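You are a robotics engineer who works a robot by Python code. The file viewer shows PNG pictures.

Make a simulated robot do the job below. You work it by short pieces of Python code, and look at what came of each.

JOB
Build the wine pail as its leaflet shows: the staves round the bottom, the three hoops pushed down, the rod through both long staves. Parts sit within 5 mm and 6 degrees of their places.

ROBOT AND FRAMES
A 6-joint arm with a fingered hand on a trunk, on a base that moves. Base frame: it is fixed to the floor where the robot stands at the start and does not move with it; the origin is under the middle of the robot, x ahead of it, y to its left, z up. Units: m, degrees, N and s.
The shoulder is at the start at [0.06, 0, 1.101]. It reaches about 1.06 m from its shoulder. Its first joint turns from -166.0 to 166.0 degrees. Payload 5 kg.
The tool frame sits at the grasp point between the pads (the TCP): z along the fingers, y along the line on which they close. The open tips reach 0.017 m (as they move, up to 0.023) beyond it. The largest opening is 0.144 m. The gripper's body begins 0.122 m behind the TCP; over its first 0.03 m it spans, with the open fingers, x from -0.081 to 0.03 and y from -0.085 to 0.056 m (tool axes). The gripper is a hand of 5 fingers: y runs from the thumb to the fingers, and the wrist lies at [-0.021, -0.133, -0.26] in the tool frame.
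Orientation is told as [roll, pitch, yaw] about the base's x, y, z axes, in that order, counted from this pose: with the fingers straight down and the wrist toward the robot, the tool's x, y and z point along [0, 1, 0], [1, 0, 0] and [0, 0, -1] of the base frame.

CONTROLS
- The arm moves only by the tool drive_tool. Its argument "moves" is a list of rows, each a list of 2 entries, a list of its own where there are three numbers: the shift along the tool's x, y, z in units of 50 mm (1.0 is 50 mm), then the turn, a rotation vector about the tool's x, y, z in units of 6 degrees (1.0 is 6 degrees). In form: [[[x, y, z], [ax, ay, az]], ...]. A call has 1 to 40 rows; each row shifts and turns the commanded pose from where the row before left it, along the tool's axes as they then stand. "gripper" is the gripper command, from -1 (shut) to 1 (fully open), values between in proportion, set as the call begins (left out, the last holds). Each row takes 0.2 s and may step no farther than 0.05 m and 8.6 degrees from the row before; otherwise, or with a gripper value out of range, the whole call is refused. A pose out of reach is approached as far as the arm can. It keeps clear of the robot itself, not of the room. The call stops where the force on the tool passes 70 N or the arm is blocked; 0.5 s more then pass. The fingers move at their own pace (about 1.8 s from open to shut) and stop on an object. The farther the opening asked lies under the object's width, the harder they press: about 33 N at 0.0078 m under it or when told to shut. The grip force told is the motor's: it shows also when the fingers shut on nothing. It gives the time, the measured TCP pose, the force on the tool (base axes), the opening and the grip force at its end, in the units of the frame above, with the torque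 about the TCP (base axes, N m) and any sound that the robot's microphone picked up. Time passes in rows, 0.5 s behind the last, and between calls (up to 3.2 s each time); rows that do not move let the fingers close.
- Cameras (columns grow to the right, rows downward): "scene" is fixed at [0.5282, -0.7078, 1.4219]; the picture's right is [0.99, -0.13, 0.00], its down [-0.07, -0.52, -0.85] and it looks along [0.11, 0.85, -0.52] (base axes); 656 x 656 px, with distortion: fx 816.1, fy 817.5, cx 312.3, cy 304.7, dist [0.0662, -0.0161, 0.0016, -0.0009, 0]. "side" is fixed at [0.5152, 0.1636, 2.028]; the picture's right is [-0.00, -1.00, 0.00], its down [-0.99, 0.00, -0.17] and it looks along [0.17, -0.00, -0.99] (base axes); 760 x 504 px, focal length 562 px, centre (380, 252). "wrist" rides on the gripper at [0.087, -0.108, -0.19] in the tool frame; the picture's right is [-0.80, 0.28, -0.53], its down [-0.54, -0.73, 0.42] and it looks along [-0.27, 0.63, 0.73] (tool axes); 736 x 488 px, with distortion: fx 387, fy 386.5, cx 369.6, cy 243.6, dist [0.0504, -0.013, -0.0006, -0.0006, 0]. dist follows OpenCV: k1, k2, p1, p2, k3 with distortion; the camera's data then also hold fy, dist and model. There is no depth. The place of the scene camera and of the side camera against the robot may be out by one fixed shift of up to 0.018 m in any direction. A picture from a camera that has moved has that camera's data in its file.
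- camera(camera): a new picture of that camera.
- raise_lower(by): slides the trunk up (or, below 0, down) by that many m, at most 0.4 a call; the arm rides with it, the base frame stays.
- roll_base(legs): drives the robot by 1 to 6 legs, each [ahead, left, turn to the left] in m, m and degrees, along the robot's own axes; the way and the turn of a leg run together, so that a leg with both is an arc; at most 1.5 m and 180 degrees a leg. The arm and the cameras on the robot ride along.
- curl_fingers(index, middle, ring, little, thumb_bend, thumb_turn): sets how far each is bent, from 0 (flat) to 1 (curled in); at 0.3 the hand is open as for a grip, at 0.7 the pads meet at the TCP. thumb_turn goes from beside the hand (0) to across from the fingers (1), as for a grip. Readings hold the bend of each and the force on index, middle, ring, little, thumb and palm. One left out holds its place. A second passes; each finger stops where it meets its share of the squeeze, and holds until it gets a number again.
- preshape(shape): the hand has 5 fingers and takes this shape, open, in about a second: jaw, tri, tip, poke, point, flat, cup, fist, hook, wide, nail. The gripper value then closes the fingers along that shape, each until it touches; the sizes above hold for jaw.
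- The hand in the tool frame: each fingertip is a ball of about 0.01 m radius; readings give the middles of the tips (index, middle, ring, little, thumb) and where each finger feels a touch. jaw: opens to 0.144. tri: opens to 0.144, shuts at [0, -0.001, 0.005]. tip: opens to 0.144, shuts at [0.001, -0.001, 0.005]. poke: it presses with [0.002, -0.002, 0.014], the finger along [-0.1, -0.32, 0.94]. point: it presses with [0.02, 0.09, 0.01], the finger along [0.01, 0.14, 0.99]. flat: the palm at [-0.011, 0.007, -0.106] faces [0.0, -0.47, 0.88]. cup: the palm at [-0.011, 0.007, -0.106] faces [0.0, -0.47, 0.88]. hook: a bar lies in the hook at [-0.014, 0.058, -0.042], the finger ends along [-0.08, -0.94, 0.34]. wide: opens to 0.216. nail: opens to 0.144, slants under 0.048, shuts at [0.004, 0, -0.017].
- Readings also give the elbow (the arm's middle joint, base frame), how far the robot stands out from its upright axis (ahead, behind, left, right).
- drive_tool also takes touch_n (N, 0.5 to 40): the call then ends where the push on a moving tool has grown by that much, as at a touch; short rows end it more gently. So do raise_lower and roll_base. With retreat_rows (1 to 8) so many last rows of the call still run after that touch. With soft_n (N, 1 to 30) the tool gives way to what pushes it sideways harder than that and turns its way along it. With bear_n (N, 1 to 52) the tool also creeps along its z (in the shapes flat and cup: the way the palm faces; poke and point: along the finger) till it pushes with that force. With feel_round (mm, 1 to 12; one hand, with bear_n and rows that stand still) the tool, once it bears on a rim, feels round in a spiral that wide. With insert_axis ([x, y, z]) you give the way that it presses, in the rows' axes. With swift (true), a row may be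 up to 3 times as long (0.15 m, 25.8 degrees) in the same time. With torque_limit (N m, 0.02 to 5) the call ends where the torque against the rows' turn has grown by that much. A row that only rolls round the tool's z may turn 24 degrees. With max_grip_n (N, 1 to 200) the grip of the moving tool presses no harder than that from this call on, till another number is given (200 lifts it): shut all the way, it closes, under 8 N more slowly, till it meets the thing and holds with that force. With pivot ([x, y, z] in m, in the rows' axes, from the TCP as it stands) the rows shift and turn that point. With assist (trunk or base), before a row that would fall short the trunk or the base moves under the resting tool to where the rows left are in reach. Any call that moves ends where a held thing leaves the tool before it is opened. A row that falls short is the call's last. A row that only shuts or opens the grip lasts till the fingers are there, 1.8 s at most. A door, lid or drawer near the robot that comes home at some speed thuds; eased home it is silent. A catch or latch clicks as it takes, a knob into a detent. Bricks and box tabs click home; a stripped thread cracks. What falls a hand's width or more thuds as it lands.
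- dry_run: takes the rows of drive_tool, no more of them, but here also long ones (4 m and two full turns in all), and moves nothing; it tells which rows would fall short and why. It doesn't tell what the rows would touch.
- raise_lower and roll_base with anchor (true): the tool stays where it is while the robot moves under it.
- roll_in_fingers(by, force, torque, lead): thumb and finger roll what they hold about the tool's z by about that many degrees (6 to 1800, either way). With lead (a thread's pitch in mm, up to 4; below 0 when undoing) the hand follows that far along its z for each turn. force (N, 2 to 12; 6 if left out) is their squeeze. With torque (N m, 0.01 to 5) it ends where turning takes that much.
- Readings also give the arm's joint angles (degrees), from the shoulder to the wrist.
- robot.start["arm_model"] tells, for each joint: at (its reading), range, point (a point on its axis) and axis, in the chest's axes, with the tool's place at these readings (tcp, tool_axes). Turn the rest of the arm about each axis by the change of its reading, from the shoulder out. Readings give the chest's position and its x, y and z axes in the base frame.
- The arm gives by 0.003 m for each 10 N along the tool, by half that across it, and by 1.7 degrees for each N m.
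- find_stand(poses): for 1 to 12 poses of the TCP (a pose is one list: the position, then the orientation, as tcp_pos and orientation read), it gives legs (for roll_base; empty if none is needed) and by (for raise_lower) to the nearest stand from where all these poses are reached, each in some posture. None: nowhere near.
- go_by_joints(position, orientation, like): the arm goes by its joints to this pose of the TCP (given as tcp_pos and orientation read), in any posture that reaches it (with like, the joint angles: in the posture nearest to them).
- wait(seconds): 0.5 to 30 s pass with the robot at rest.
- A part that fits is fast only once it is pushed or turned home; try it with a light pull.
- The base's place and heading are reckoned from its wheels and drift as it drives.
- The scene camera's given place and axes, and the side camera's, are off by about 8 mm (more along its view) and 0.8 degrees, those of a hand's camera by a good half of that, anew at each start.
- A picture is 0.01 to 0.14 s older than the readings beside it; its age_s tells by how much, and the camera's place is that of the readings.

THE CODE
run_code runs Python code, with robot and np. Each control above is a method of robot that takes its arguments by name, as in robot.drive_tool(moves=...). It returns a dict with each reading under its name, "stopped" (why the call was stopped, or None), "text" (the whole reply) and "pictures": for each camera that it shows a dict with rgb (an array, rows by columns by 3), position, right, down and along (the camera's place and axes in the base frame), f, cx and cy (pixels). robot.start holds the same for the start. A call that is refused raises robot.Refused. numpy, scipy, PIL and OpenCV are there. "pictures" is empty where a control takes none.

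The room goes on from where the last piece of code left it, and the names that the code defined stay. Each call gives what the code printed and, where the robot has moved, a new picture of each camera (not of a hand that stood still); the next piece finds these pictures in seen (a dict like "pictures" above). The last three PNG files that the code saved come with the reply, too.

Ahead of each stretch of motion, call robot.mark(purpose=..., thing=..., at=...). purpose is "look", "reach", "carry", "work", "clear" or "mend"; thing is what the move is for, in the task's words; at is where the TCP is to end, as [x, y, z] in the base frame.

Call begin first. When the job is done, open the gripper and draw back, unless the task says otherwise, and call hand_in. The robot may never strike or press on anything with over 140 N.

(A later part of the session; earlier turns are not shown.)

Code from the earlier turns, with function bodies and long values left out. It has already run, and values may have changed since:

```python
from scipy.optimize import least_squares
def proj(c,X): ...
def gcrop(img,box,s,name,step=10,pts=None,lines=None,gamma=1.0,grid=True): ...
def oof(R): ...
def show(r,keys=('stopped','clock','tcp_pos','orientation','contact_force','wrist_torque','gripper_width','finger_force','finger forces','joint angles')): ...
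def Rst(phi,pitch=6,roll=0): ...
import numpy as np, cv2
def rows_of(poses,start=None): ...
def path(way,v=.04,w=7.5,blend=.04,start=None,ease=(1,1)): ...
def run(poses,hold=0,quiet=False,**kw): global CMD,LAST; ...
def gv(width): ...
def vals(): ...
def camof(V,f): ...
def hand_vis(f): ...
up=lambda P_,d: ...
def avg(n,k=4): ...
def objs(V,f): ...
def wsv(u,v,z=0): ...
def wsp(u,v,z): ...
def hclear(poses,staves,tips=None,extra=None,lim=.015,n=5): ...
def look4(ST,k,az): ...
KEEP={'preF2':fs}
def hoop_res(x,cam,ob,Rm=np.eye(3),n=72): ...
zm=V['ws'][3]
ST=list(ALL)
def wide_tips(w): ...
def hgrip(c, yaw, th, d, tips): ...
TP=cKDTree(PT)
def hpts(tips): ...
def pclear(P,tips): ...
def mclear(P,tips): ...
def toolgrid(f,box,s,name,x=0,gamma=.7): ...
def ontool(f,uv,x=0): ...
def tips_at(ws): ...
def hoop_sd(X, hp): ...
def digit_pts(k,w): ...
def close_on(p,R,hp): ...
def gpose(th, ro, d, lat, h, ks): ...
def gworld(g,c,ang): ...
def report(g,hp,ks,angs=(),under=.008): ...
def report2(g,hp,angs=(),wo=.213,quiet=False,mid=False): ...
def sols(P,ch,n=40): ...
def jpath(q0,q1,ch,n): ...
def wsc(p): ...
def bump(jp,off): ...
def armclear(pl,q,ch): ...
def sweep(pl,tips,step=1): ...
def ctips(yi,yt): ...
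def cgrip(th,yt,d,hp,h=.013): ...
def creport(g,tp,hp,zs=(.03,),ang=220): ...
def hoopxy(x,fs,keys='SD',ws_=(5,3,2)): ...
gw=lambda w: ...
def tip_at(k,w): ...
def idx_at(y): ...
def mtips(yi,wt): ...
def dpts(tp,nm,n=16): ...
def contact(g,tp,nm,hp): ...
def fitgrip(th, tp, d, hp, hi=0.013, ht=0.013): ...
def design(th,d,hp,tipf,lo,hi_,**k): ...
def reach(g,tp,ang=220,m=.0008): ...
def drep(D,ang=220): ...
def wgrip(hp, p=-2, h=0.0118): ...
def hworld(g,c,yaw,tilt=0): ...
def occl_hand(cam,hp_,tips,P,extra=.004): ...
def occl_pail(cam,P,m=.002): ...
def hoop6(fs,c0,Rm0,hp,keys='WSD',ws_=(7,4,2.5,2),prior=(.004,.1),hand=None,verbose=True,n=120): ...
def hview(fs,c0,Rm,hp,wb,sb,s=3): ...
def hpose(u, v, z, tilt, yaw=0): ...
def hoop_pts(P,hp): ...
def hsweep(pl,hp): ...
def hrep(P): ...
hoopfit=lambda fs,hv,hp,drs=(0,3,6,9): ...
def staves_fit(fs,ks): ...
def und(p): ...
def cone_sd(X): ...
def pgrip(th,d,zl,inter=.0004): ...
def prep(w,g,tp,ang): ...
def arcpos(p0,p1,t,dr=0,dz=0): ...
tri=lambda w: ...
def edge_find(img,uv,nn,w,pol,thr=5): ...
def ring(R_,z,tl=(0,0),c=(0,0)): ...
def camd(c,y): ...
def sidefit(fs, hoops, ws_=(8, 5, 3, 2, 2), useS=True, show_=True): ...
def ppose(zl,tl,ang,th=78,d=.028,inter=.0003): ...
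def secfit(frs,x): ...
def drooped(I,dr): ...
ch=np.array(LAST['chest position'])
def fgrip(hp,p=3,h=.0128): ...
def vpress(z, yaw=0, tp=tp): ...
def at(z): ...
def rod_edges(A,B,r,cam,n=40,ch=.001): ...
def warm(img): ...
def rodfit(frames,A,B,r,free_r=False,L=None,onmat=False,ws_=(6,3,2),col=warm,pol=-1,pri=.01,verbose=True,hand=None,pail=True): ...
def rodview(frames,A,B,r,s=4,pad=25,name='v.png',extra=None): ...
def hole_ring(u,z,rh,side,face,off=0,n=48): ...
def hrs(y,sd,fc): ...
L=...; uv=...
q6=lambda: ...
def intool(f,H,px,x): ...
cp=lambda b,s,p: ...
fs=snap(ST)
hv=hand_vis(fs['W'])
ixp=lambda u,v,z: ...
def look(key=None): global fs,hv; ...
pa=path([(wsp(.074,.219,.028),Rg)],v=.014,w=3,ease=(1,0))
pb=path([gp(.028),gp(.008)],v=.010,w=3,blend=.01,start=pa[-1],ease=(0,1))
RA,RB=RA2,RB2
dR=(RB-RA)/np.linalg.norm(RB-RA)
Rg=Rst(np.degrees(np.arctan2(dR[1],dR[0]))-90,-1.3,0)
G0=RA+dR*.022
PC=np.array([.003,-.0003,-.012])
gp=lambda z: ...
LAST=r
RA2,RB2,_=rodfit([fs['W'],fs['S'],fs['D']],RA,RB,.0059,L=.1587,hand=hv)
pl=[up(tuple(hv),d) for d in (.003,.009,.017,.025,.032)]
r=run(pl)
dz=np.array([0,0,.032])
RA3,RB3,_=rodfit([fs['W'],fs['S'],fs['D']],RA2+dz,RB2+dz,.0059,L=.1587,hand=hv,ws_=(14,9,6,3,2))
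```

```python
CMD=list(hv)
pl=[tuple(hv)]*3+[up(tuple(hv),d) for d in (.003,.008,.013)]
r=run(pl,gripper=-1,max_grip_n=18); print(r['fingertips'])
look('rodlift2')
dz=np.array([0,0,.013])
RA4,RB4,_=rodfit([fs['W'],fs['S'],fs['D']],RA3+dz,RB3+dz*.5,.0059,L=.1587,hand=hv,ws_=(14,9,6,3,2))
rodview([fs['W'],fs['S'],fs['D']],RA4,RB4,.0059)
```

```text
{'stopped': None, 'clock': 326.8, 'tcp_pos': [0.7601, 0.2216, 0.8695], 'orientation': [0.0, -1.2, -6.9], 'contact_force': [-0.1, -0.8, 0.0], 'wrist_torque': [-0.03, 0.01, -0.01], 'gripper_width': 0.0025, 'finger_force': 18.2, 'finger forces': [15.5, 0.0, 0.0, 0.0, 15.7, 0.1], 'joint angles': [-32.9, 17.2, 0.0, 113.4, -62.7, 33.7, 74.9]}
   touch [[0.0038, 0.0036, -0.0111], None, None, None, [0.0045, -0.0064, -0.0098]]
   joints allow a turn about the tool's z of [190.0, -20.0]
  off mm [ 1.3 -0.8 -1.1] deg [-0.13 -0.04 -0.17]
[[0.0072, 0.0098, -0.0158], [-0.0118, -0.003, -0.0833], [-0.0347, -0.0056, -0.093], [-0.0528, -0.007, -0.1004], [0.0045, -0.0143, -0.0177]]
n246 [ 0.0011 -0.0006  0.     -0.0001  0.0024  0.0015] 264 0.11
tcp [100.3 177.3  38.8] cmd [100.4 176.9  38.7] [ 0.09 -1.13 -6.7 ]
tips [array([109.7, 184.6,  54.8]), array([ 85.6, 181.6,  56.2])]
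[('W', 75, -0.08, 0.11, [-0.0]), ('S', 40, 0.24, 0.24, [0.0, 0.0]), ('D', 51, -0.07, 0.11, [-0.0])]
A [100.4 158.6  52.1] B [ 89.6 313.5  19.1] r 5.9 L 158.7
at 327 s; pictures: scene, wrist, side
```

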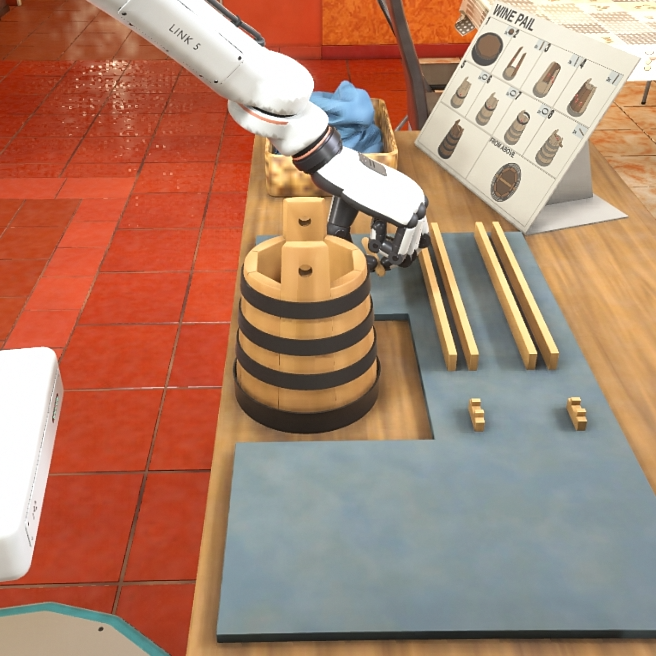

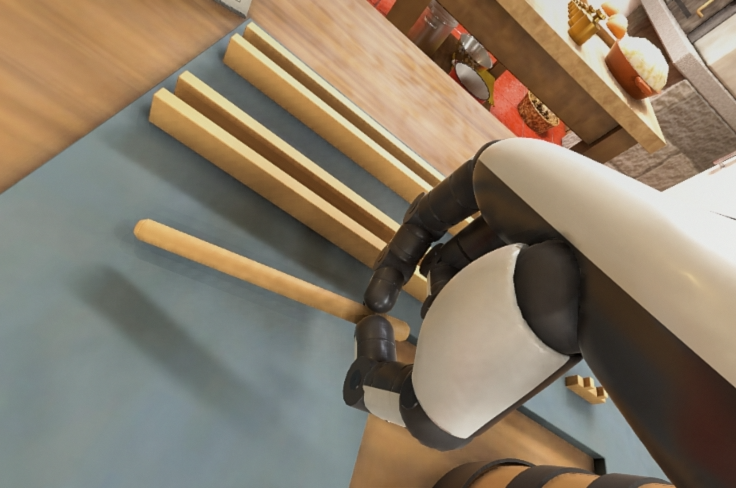

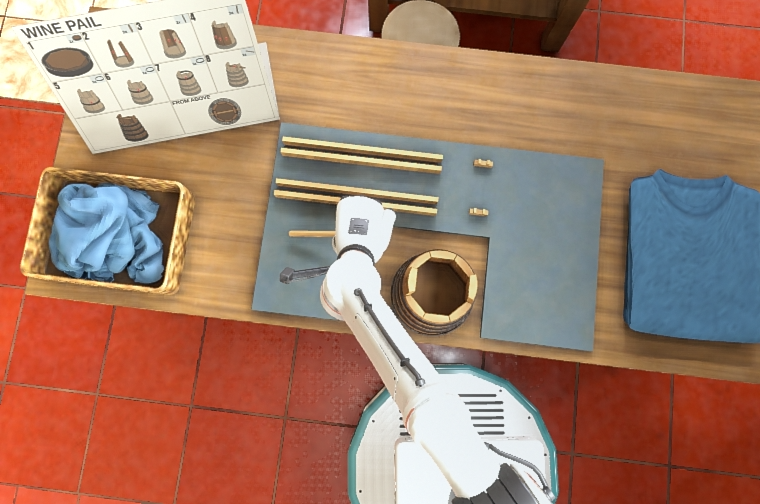

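```python
inh=lambda A,B,H:(((A-H[0])@H[1]*1e3).round(1),((B-H[0])@H[1]*1e3).round(1))
print(inh(RA3,RB3,hand_vis(KEEP['rodlift']['W'])),inh(RA4,RB4,hv))
r=robot.wait(seconds=4);LAST=r;show(r)
look()
RA5,RB5,_=rodfit([fs['W'],fs['S'],fs['D']],RA4,RB4,.0059,L=.1587,hand=hv)
print(inh(RA5,RB5,hv))
gcrop(avg('scene',8),(345,225,435,295),12,'v.png',gamma=.6,grid=False)
```

```text
(array([-19.5,  -0.6, -14.1]), array([135.3,  -6.1,  20.5])) (array([-18.7,   0.1, -13.4]), array([136.3,  -9. ,  19.7]))
{'stopped': None, 'clock': 330.8, 'tcp_pos': [0.7602, 0.2216, 0.8693], 'orientation': [0.0, -1.2, -6.9], 'contact_force': [-0.1, -0.7, -0.2], 'wrist_torque': [-0.04, 0.0, -0.01], 'gripper_width': 0.0017, 'finger_force': 18.0, 'finger forces': [16.1, 0.1, 0.0, 0.1, 16.5, 0.0], 'joint angles': [-32.9, 17.3, 0.0, 113.4, -62.7, 33.7, 74.9]}
   mean force [-0.04, 0.08, -0.15]
   touch [[0.0046, 0.004, -0.0107], None, None, None, [0.0018, -0.0069, -0.0092]]
n249 [ 0.0012 -0.0005  0.0001 -0.0001  0.0025  0.0013] 262 0.11
tcp [100.3 177.3  38.6] cmd [100.4 176.9  38.7] [ 0.1  -1.11 -6.73]
tips [array([109.7, 184.1,  54.5]), array([ 85.9, 181.3,  55. ])]
[('W', 74, -0.19, 0.18, [0.0]), ('S', 38, 0.16, 0.24, [0.1, -0.1]), ('D', 52, -0.05, 0.16, [0.0])]
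A [100.2 158.7  51.4] B [ 91.1 313.7  18.8] r 5.9 L 158.7
(array([-18.5,  -0.1, -12.9]), array([136.6,  -7.6,  19.9]))
at 331 s; pictures: scene, wrist, side, v.png
```

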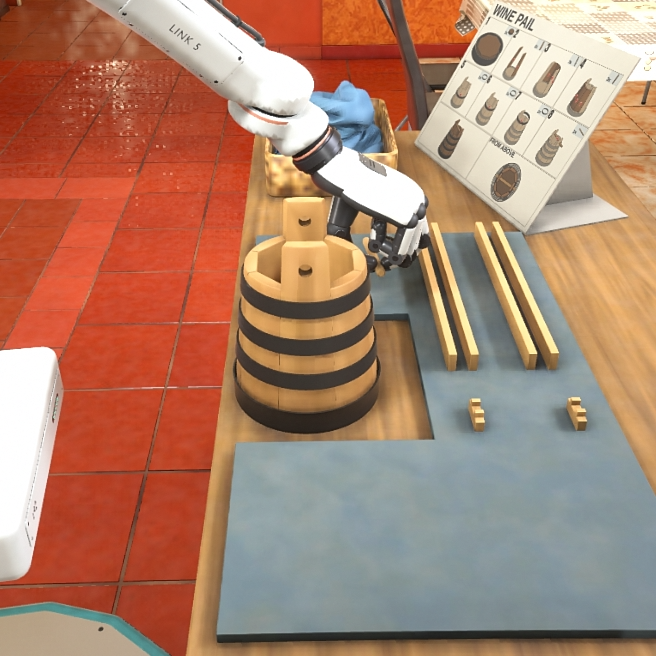

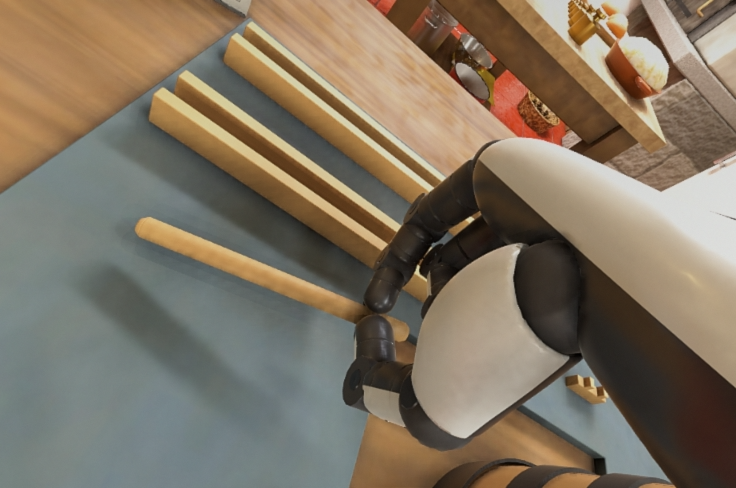

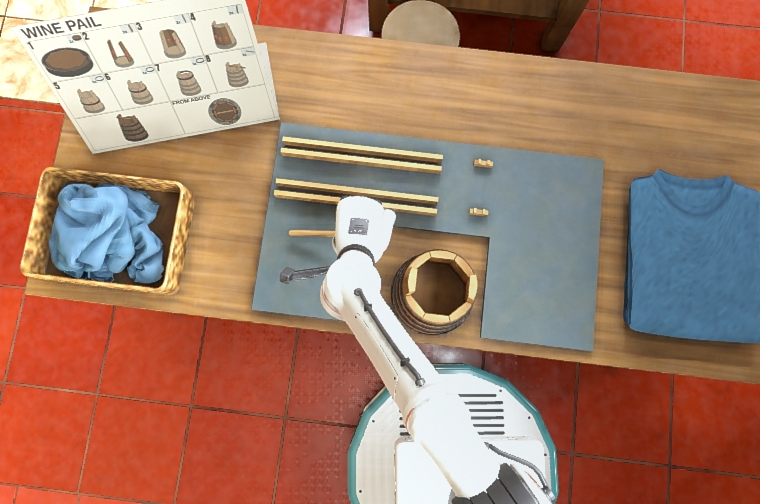

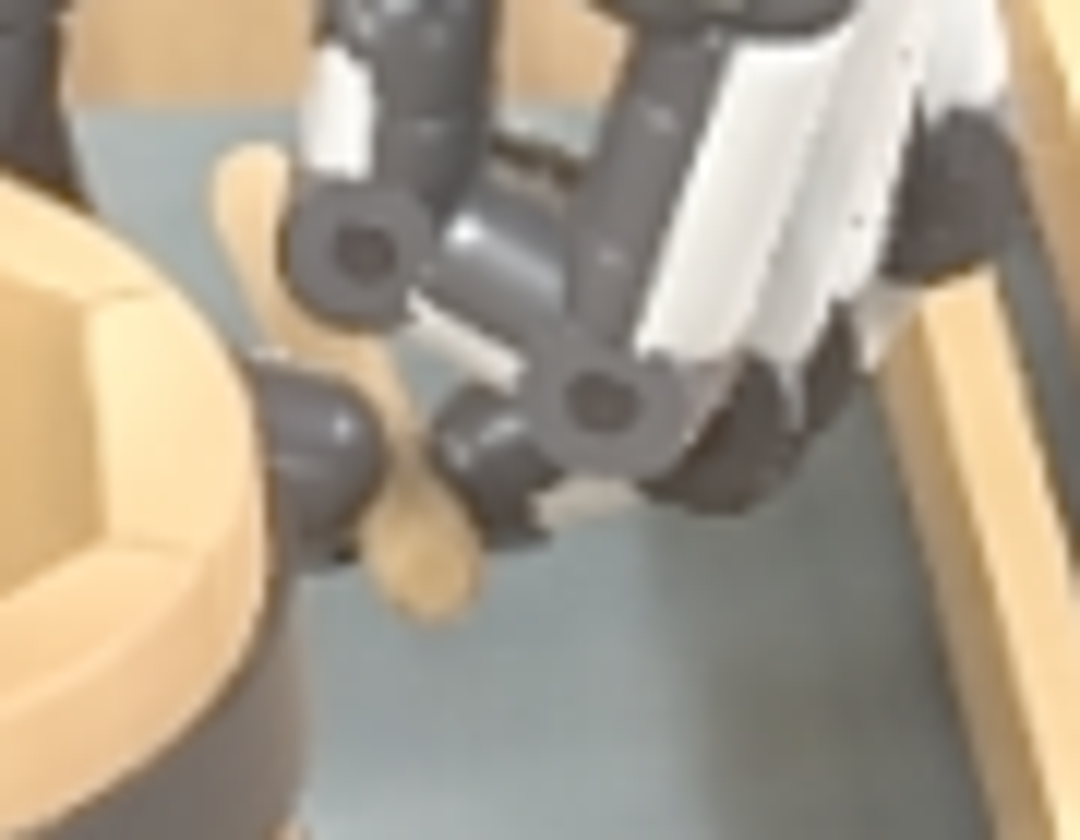

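```python
cW=camof(vals(),fs['W'])
def rod_off(img,A,B,c):
    P,uv,nn,K=rod_edges(A,B,.0059,c,n=60);o=edge_find(warm(img),uv[:120],nn[:120],3,-1);i=o[:,0].astype(int);d=((o[:,1:3]-uv[i])*nn[i]).sum(1);out=[]
    for lo,hi in((14,24),(30,40),(48,58)):
        a=d[(i>=lo)&(i<hi)];b=d[(i>=60+lo)&(i<60+hi)];out.append(round((np.median(a)-np.median(b))/2,2))
    return out
print(rod_off(KEEP['rodlift2']['W']['cam']['rgb'],RA5,RB5,cW),rod_off(avg('wrist',4),RA5,RB5,cW))
for k in range(2):
    r=robot.wait(seconds=2.5);LAST=r;print(r['clock'],r['gripper_width'],r['finger forces'],r['touch'][0],r['touch'][4],r['fingertips'][0],r['fingertips'][4],rod_off(avg('wrist',4),RA5,RB5,cW))
```

```text
[np.float64(-0.28), np.float64(-1.03), np.float64(-1.94)] [np.float64(-0.08), np.float64(-0.02), np.float64(-0.08)]
333.3 0.0017 [15.8, 0.0, 0.0, 0.0, 16.4, 0.0] [0.0053, 0.0045, -0.0116] [0.0018, -0.0063, -0.0087] [0.0067, 0.0098, -0.0157] [0.0043, -0.014, -0.0167] [np.float64(0.83), np.float64(2.04), np.float64(3.19)]
335.8 0.0017 [16.2, 0.0, 0.1, 0.0, 16.5, 0.1] [0.0046, 0.004, -0.0105] [0.0026, -0.0064, -0.0097] [0.0067, 0.0098, -0.0157] [0.0043, -0.014, -0.0167] [np.float64(0.85), np.float64(2.07), np.float64(3.19)]
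at 336 s; pictures: scene, wrist, side
```

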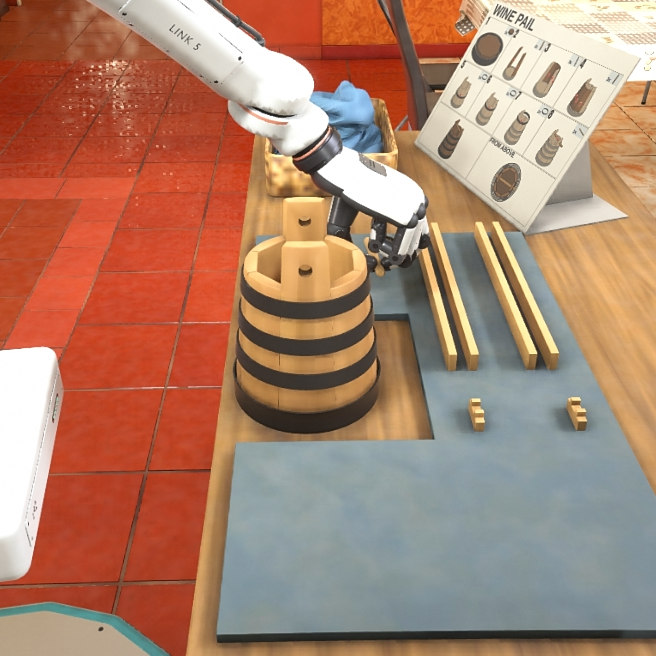

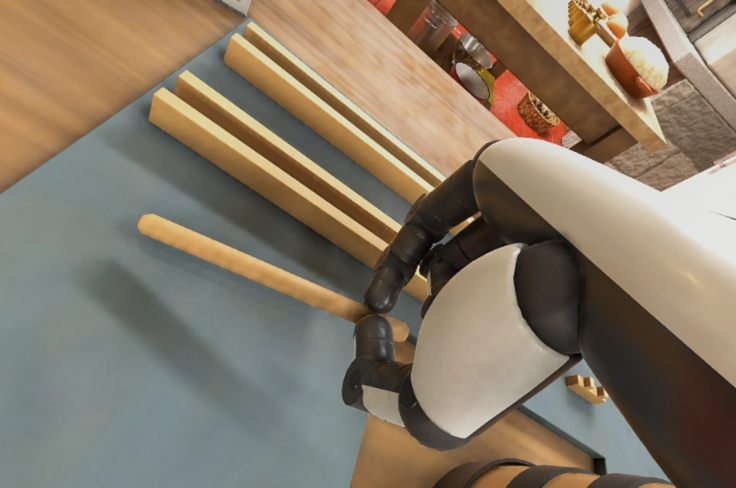

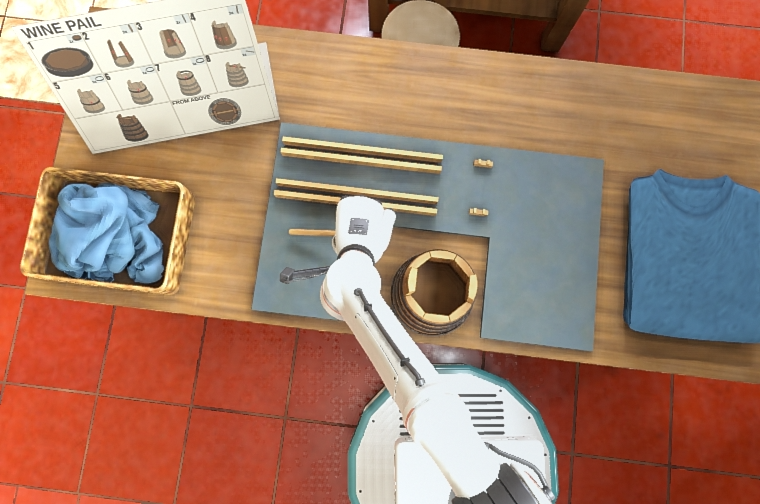

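```python
look('rodheld')
RA5,RB5,_=rodfit([fs['W'],fs['S'],fs['D']],RA5,RB5,.0059,L=.1587,hand=hv)
RIN=[(RA5-hv[0])@hv[1],(RB5-hv[0])@hv[1]];print(np.round(np.array(RIN)*1e3,1))
def rpose(tip,pitch=0,d=None):
    # tool pose with the rod along +v (or d) and its front end at tip (ws)
    a=RIN[1]-RIN[0];a/=np.linalg.norm(a);y=np.array([0,1.,0]);y=y-a*(a@y);y/=np.linalg.norm(y);Bt=np.c_[a,y,np.cross(a,y)]
    e=wsv(0,1,0) if d is None else wsv(*d)/np.linalg.norm(d);f=wsv(np.cos(np.radians(pitch)),0,-np.sin(np.radians(pitch)));f=f-e*(e@f);f/=np.linalg.norm(f)
    R=np.c_[e,f,np.cross(e,f)]@Bt.T;return wsp(*tip)-R@RIN[1],R
def rsweep(pl): return [round(TP.query(P[0]+np.linspace(RIN[0],RIN[1],33)@P[1].T)[0].min()*1e3-6) for P in pl]
tpn=np.array(LAST['fingertips'])
for pitch in (0,10):
    P=rpose((0,-.076,.1823),pitch);print(pitch,wsc(P[0]),oof(P[1]))
    CMD=list(hv)
    pl=path([(wsp(.125,.165,.15),hv[1]),rpose((.135,.21,.215),pitch*.3),rpose((.125,-.02,.21),pitch*.8),rpose((.045,-.085,.19),pitch),P],v=.04,w=6,blend=.08)
    T_,m=armclear(pl+[rpose((0,v,.1823),pitch) for v in np.linspace(-.06,.058,6)],q6(),ch);print(len(pl),m);print(T_.round(1)[:,:7].tolist());print(sweep(pl,tpn));print(rsweep(pl))
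    print(sweep([rpose((0,v,.1823),pitch) for v in (.03,.045,.052,.056,.06)],tpn));hclear([rpose((0,v,.1823),pitch) for v in (.045,.056)],ST,tpn)
```

```text
n252 [ 0.0011 -0.0005  0.0001 -0.0002  0.0028  0.0013] 262 0.11
tcp [100.4 177.2  38.5] cmd [100.4 176.9  38.7] [ 0.12 -1.1  -6.72]
tips [array([109.7, 184. ,  54.4]), array([ 86. , 181.3,  54.9])]
[('W', 74, -0.11, 0.14, [0.0]), ('S', 36, 0.03, 0.14, [0.1, -0.1]), ('D', 52, -0.04, 0.14, [-0.0])]
A [ 99.5 158.9  51.8] B [ 93.5 314.1  19. ] r 5.9 L 158.7
[[-18.3  -0.8 -13.4]
 [136.9  -5.2  19.7]]
0 [ 0.0014 -0.2141  0.173 ] [12.0357  0.     -9.151 ]
17 49
[[-32.4, 16.2, 112.6, -59.9, 34.7, 70.8, 0.0], [-31.7, 14.2, 110.7, -55.5, 37.2, 63.7, 0.0], [-30.7, 12.0, 107.7, -50.8, 40.9, 55.2, 0.0], [-28.3, 9.1, 106.2, -45.6, 42.6, 47.7, 0.0], [-23.0, 4.7, 108.7, -36.4, 39.3, 40.3, 0.0], [-17.1, 1.0, 110.6, -24.9, 36.9, 30.0, 0.0], [-11.4, -1.8, 112.5, -15.4, 35.9, 19.5, 0.0], [-6.3, -3.8, 114.6, -9.0, 35.4, 10.4, 0.0], [-1.0, -5.2, 116.2, -2.5, 35.5, 0.6, 0.0], [4.5, -6.1, 117.2, 3.7, 36.4, -9.5, 0.0], [10.1, -6.3, 117.6, 9.3, 37.9, -19.4, 0.0], [15.7, -6.1, 117.5, 14.1, 40.1, -28.9, 0.0], [20.9, -8.0, 120.2, 18.2, 41.8, -37.3, 0.0], [25.7, -11.3, 124.3, 21.6, 43.6, -45.0, 0.0], [30.6, -14.8, 128.5, 24.2, 45.9, -52.2, 0.0], [32.4, -19.1, 132.9, 24.7, 47.1, -54.7, 0.0], [33.1, -21.6, 135.3, 24.7, 47.7, -55.5, 0.0], [30.3, -22.8, 136.2, 23.6, 46.1, -51.5, 0.0], [25.8, -24.4, 137.3, 21.5, 43.8, -45.1, 0.0], [21.2, -25.6, 138.2, 18.8, 41.6, -38.1, 0.0], [16.3, -26.5, 138.8, 15.4, 39.4, -30.3, 0.0], [11.4, -27.0, 139.1, 11.2, 37.5, -21.9, 0.0], [6.3, -27.1, 139.2, 6.3, 35.8, -13.0, 0.0]]
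[(53, 60), (59, 88), (76, 126), (92, 160), (80, 182), (75, 202), (72, 212), (65, 211), (65, 210), (67, 209), (79, 209), (103, 208), (119, 203), (132, 195), (145, 188), (141, 182), (138, 180)]
[104, 108, 114, 112, 96, 88, 83, 78, 77, 75, 73, 71, 57, 42, 22, 10, 6]
[(33, 180), (18, 180), (11, 180), (7, 180), (3, 180)]
  hand: [('B1', 'f0', 7.0, 1.0), ('B1', 'th', 7.9, 1.0)]
10 [-0.0002 -0.2141  0.1729] [11.757   9.9962 -9.1753]
17 49
[[-32.4, 16.2, 112.6, -59.9, 34.7, 70.8, 0.0], [-31.7, 14.2, 110.7, -55.5, 37.2, 63.7, 0.0], [-30.7, 12.0, 107.7, -50.8, 40.9, 55.2, 0.0], [-28.2, 9.2, 105.9, -45.0, 42.9, 47.0, 0.0], [-22.6, 5.3, 107.5, -34.5, 40.9, 37.6, 0.0], [-16.5, 2.2, 108.3, -22.7, 40.3, 26.2, 0.0], [-10.7, 0.1, 109.4, -13.9, 41.1, 15.6, 0.0], [-5.7, -1.3, 110.7, -8.8, 42.0, 7.1, 0.0], [-0.5, -2.2, 111.5, -4.4, 43.5, -1.4, 0.0], [4.7, -2.5, 111.7, -0.5, 45.5, -9.6, 0.0], [10.0, -2.2, 111.3, 2.5, 48.0, -17.5, 0.0], [15.1, -1.5, 110.5, 4.8, 50.7, -24.7, 0.0], [19.7, -3.0, 112.6, 6.6, 52.6, -31.0, 0.0], [23.9, -5.9, 116.4, 8.2, 54.0, -36.6, 0.0], [28.0, -9.0, 120.5, 9.4, 55.5, -41.9, 0.0], [29.4, -13.2, 125.1, 10.0, 55.8, -43.7, 0.0], [29.9, -15.6, 127.5, 10.1, 56.0, -44.4, 0.0], [27.3, -16.6, 128.4, 9.3, 55.0, -41.1, 0.0], [23.4, -17.8, 129.4, 8.0, 53.5, -35.9, 0.0], [19.3, -18.8, 130.2, 6.3, 52.1, -30.4, 0.0], [15.1, -19.5, 130.8, 4.4, 50.7, -24.6, 0.0], [10.8, -19.9, 131.1, 2.1, 49.5, -18.6, 0.0], [6.5, -20.0, 131.2, -0.3, 48.4, -12.4, 0.0]]
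[(53, 60), (59, 88), (76, 126), (92, 160), (82, 182), (78, 202), (74, 212), (67, 211), (68, 210), (70, 209), (81, 208), (105, 207), (120, 201), (133, 194), (146, 186), (142, 181), (137, 178)]
[104, 108, 114, 112, 96, 88, 83, 78, 77, 75, 73, 70, 57, 42, 22, 10, 6]
[(33, 178), (18, 178), (11, 178), (7, 178), (3, 178)]
  hand: [('B1', 'f0', 6.9, 1.0), ('B1', 'th', 7.9, 1.0)]
at 336 s; pictures: none, as the robot has not moved
```

```python
PIT=4
P=rpose((0,-.076,.1823),PIT);CMD=list(hv)
pl=path([(wsp(.118,.165,.145),hv[1]),rpose((.118,.21,.203),PIT*.3),rpose((.110,-.02,.200),PIT*.8),rpose((.04,-.086,.187),PIT),P],v=.036,w=5,blend=.08)
T_,m=armclear(pl,q6(),ch);print(len(pl),m,min(s[0] for s in sweep(pl,tpn)),rsweep(pl))
tx=robot.dry_run(moves=rows_of(pl))['text'];print(tx[:30]);assert tx.startswith('every')
robot.mark(purpose='carry',thing='rod',at=[float(x) for x in P[0]])
r=run(pl)
look('rodpreins')
A_,B_=[hv[0]+hv[1]@x for x in RIN]
RA6,RB6,_=rodfit([fs['W'],fs['S'],fs['D']],A_,B_,.0059,L=.1587,hand=hv,ws_=(8,5,3,2))
print(inh(RA6,RB6,hv))
```

```text
18 48 48 [103, 106, 110, 108, 89, 74, 65, 59, 58, 57, 55, 54, 52, 43, 34, 19, 10, 6]
every row is in reach
fingerti
{'stopped': None, 'clock': 340.5, 'tcp_pos': [0.6085, -0.1513, 1.0031], 'orientation': [11.9, 3.8, -9.2], 'contact_force': [0.7, 0.3, 0.2], 'wrist_torque': [0.01, 0.01, -0.01], 'gripper_width': 0.0022, 'finger_force': 17.4, 'finger forces': [17.0, 0.0, 0.0, 0.0, 16.6, 0.0], 'joint angles': [31.5, -19.8, 0.0, 132.7, 18.8, 50.2, -50.2]}
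   touch [[0.0048, 0.0045, -0.0099], None, None, None, [0.0039, -0.0061, -0.0087]]
   joints allow a turn about the tool's z of [240.0, -100.0]
  off mm [ 0.   0.8 -1.8] deg [-0.06 -0.19 -0.04]
n255 [-0.0017  0.0005 -0.0001 -0.0007 -0.0012  0.0006] 268 0.12
tcp [  -0.7 -212.   171.7] cmd [   0.7 -214.1  173. ] [11.85  3.61 -9.29]
tips [array([  10.3, -209. ,  187.8]), array([ -12.9, -209.3,  191.2])]
[('W', 58, -0.08, 0.17, []), ('D', 81, -0.12, 0.14, [0.1, 0.1])]
A [  -2.1 -233.4  180.9] B [  1.9 -74.7 181.4] r 5.9 L 158.7
(array([-19.1,  -1.4, -13.4]), array([136.3,  -2.1,  18.8]))
at 341 s; pictures: scene, wrist, side
```

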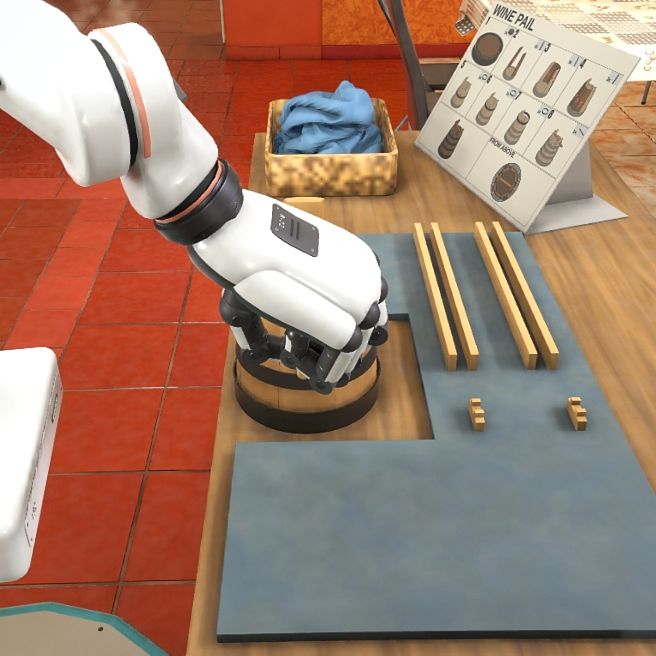

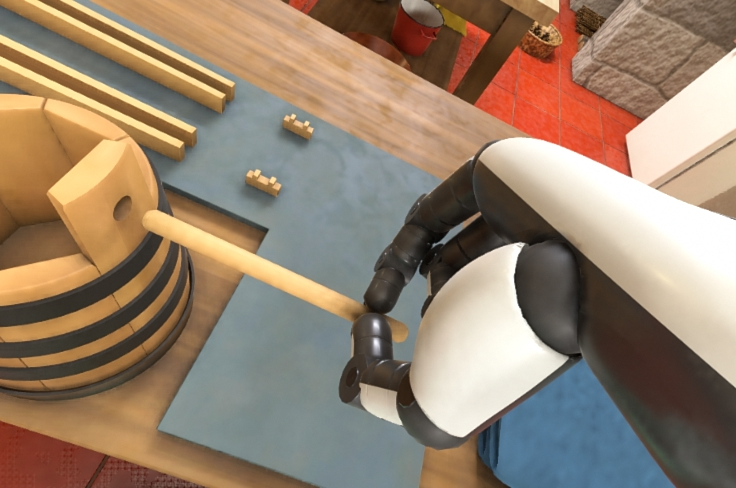

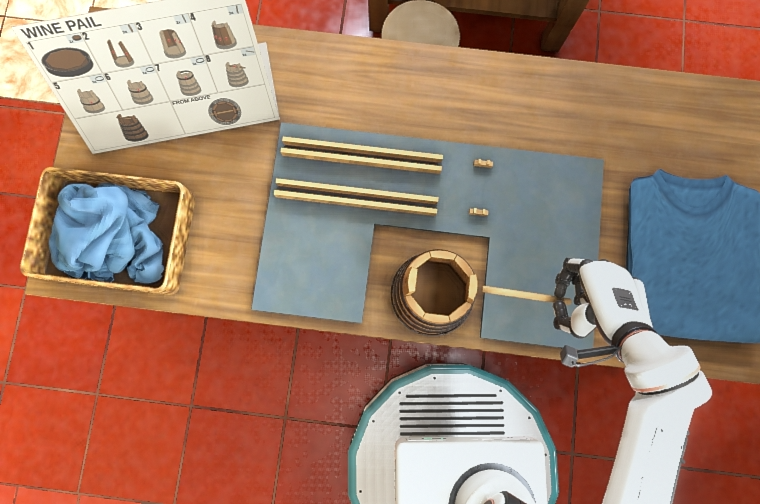

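```python
def hole_meas(f,sd,fc,y0,img=None,w=(4,2.5,1.5),excl=None):
    c=camof(vals(),f);img=f['cam']['rgb'] if img is None else img;y=np.array(y0,float)
    off={'o':-.0003,'i':.0018}[fc];rg=lambda y:hole_ring(y[0],y[1],.0071,sd,fc,off)
    uv0=proj(c,rg(y));d=np.zeros(2)
    for w_ in w:
        uv=uv0+d;tt=np.roll(uv,-1,0)-np.roll(uv,1,0);nn=np.c_[tt[:,1],-tt[:,0]];nn/=np.linalg.norm(nn,axis=1)[:,None];nn*=np.sign(((uv-uv.mean(0))*nn).sum(1))[:,None]
        o=edge_find(img,uv,nn,w_,1,6);i=o[:,0].astype(int)
        d=least_squares(lambda d:((uv0[i]+d-o[:,1:3])*o[:,3:5]).sum(1),d,loss='cauchy',f_scale=.3).x
    J=np.c_[(proj(c,rg(y+[.001,0]))-uv0).mean(0),(proj(c,rg(y+[0,.001]))-uv0).mean(0)]
    print('hole px shift',d.round(2),'n',len(o),'-> du,dz mm',np.linalg.solve(J,d).round(2),'J',J.round(2).tolist());return d,J
Wav=avg('wrist',6);Dav=avg('side',10)
hole_meas(fs['W'],-1,'o',(0,.1823),Wav)
for k in ('clear1','Sdrop'):
    hole_meas(KEEP[k]['S'],-1,'o',(0,.1823),w=(2.5,1.5))
cW=camof(vals(),fs['W']);cD=camof(vals(),fs['D'])
O=objs(vals(),dict(staves=ST));print(type(O['B1']),len(O['B1']),type(O['B1'][0]))
L=[];
for fc in 'o':
    uv=proj(cW,hole_ring(0,.1823,.0071,-1,fc,-.0003));L+=[[uv[i],uv[i+1]] for i in range(0,48,2)]
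P_,uv,nn,K=rod_edges(RA6,RB6+wsv(0,.016,0),.0059,cW);L+=[[uv[i],uv[i+1]] for i in range(0,80,2)]
gcrop(Wav,(40,130,280,300),6,'v.png',lines=L,grid=False,gamma=.9)
P_,uv,nn,K=rod_edges(RA6,RB6,.0059,cD);L=[[uv[i],uv[i+1]] for i in range(0,80,2)]+[proj(cD,np.array([wsp(0,v,.209) for v in(-.07,.07)]))]
gcrop(Dav,(385,240,585,340),8,'v2.png',lines=L,grid=False,gamma=1.3)
```

```text
hole px shift [ 0.05 -1.38] n 39 -> du,dz mm [0.38 0.76] J [[1.21, -0.54], [-1.35, -1.14]]
hole px shift [ 0.08 -1.35] n 41 -> du,dz mm [0.1  1.48] J [[0.99, -0.01], [-0.01, -0.92]]
hole px shift [ 0.07 -1.34] n 41 -> du,dz mm [0.1  1.46] J [[0.99, -0.01], [-0.01, -0.92]]
Traceback (most recent call last):
  File "code193", line 17, in <module>
    O=objs(vals(),dict(staves=ST));print(type(O['B1']),len(O['B1']),type(O['B1'][0]))
                                                       ~~~^^^^^^^^^
TypeError: object of type 'Prism' has no len()
at 341 s; pictures: none, as the robot has not moved
```

```python
L=[];
uv=proj(cW,hole_ring(0,.183,.0071,-1,'o',-.0003));L+=[[uv[i],uv[i+1]] for i in range(0,48,2)]
P_,uv,nn,K=rod_edges(RA6,RB6+wsv(0,.016,0),.0059,cW);L+=[[uv[i],uv[i+1]] for i in range(0,80,2)]
gcrop(Wav,(40,130,280,300),6,'v.png',lines=L,grid=False,gamma=.9)
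P_,uv,nn,K=rod_edges(RA6,RB6,.0059,cD);L=[[uv[i],uv[i+1]] for i in range(0,80,2)]
for s_1 in(1,-1):
    a=np.radians(np.linspace(-22.5,22.5,9));L+=[proj(cD,np.array([wsp(.0603*np.sin(t),s_1*.0603*np.cos(t),.209) for t in a]))]
a=np.radians(np.arange(0,361,5));uv=proj(cD,np.array([wsp(.066*np.sin(t),.066*np.cos(t),.1606) for t in a]));L+=[[uv[i],uv[i+1]] for i in range(0,72,2)]
gcrop(Dav,(385,240,585,340),8,'v2.png',lines=L,grid=False,gamma=1.3)
```

```text
at 341 s; pictures: v.png, v2.png
```

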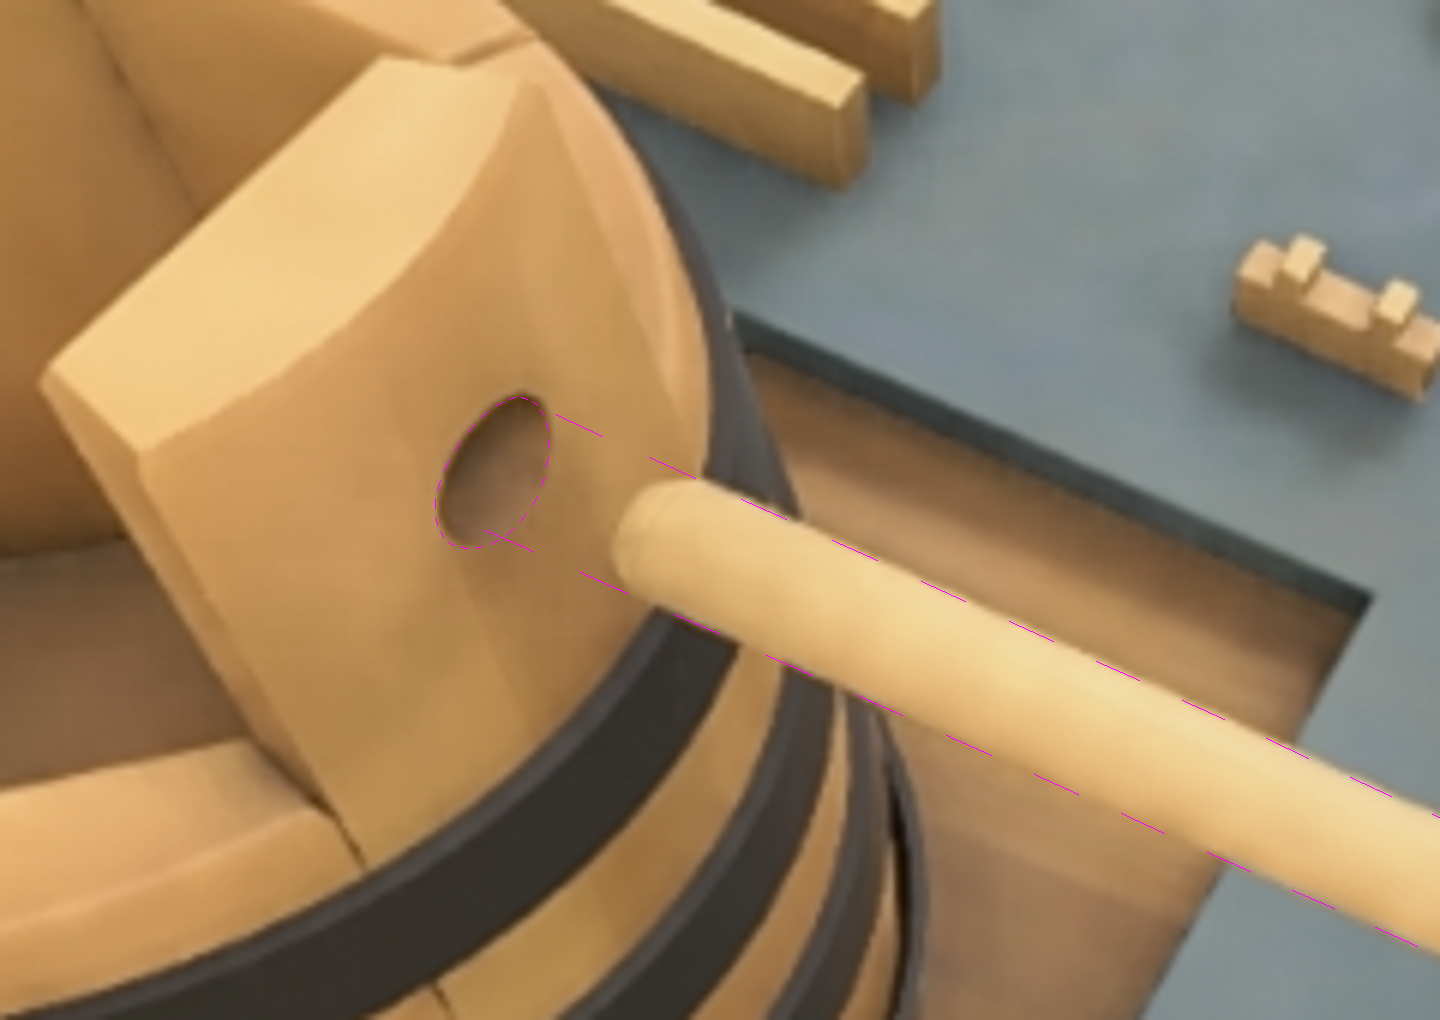

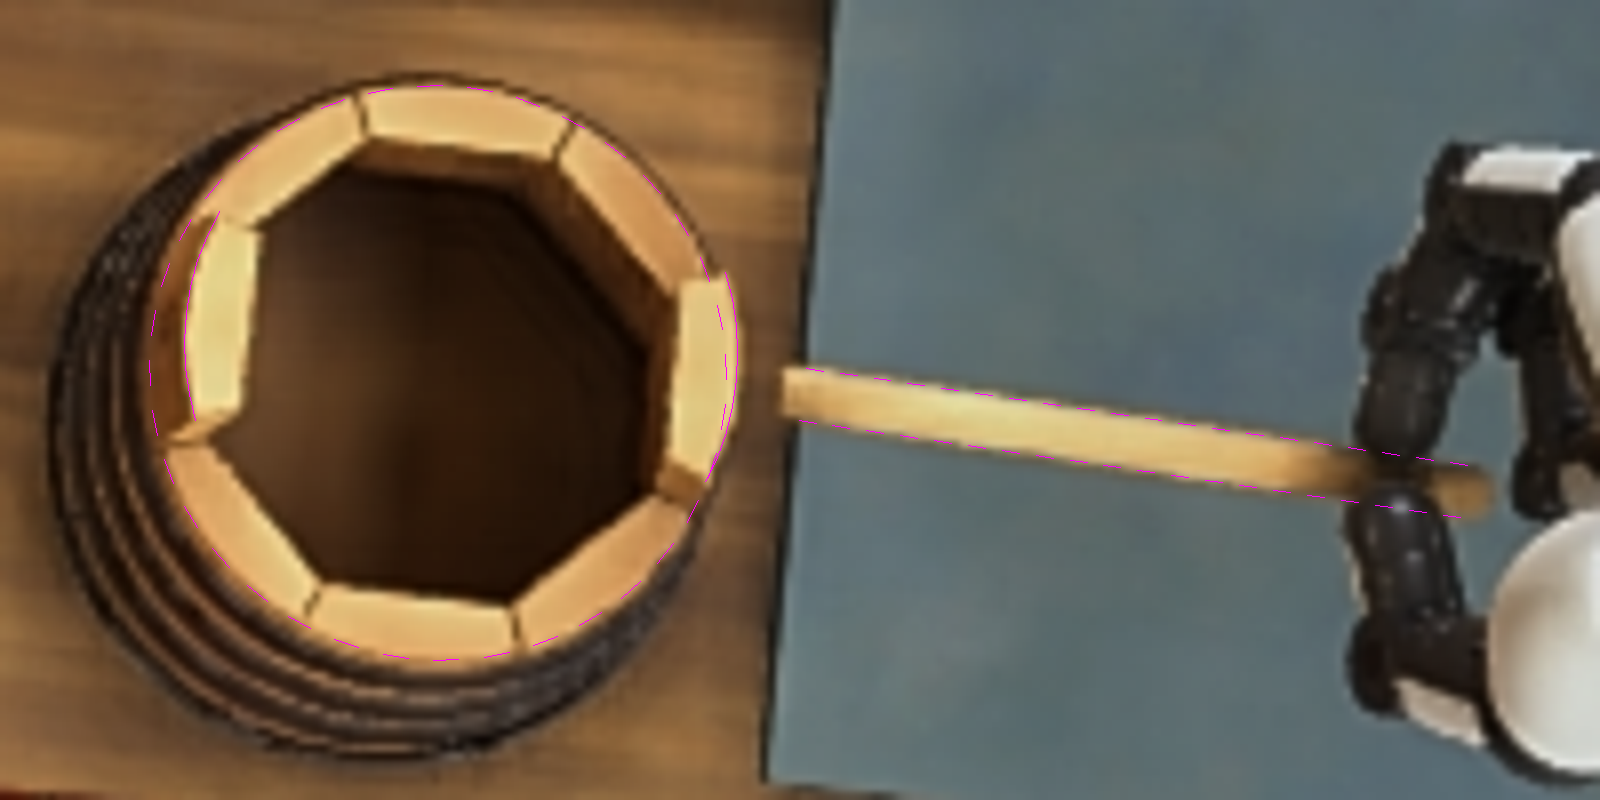

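```python
RIN=[(RA6-hv[0])@hv[1],(RB6-hv[0])@hv[1]];CMD=list(hv)
HU,HZ_=.0002,.1831
pl=[rpose((.0012,-.0735,.1822),PIT,d=(.0125,1,.002))]+[rpose((HU,v,HZ_),PIT) for v in (-.071,-.068,-.065,-.062,-.058,-.053,-.048,-.043)]
print([np.round(x,2).tolist() for x in rows_of(pl)[:3]])
robot.mark(purpose='work',thing='rod',at=[float(x) for x in rpose((HU,.055,HZ_),PIT)[0]])
r=run(pl,touch_n=3)
look('rodin1')
A_,B_=[hv[0]+hv[1]@x for x in RIN]
RA7,RB7,_=rodfit([fs['W'],fs['D']],A_,B_,.0059,L=.1587,hand=hv,ws_=(6,3,2))
print(inh(RA7,RB7,hv))
gcrop(avg('wrist',4),(60,110,300,280),6,'v.png',grid=False,gamma=.9)
```

```text
[[[0.03, 0.02, -0.01], [0.09, -0.02, -0.11]], [[0.05, 0.01, -0.01], [0.02, -0.03, -0.12]], [[0.06, -0.0, 0.01], [0.0, 0.0, 0.0]]]
{'stopped': "stopped in row 7: the force on the tool changed by as much as was asked; the commanded pose now lies on the row's line, as far along as the tool got", 'clock': 342.3, 'tcp_pos': [0.6102, -0.1408, 1.0037], 'orientation': [11.9, 4.1, -7.8], 'contact_force': [0.2, 0.2, -0.4], 'wrist_torque': [0.01, -0.01, 0.02], 'gripper_width': 0.002, 'finger_force': 18.2, 'finger forces': [16.6, 0.0, 0.1, 0.0, 16.5, 0.0], 'joint angles': [29.9, -19.8, 0.0, 132.4, 18.0, 50.6, -49.4]}
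   touch [[0.0025, 0.0043, -0.0097], None, None, None, [0.001, -0.0055, -0.0097]]
   joints allow a turn about the tool's z of [240.0, -100.0]
   stopped in row 7 the force on the tool changed by as much as was asked; the commanded pose now lies on the row's line, as far along as the tool got
  off mm [ -3.  -22.2  -2. ] deg [0.24 0.07 0.01]
n258 [-0.0004 -0.0004 -0.0013 -0.0001 -0.0001  0.0006] 279 0.1
tcp [   0.3 -201.2  172.9] cmd [   1.  -202.7  171.8] [11.84  3.97 -7.91]
tips [array([  10.6, -199.2,  189.2]), array([ -12.3, -200.1,  191.8])]
[('W', 62, -0.08, 0.18, [0.1]), ('D', 76, -0.12, 0.14, [0.2])]
A [  -1.1 -223.6  183.7] B [  1.6 -65.3 173.4] r 5.9 L 158.7
(array([-19.8,  -2. , -15.1]), array([133.1,   0.5,  27.4]))
at 342 s; pictures: scene, wrist, side, v.png
```

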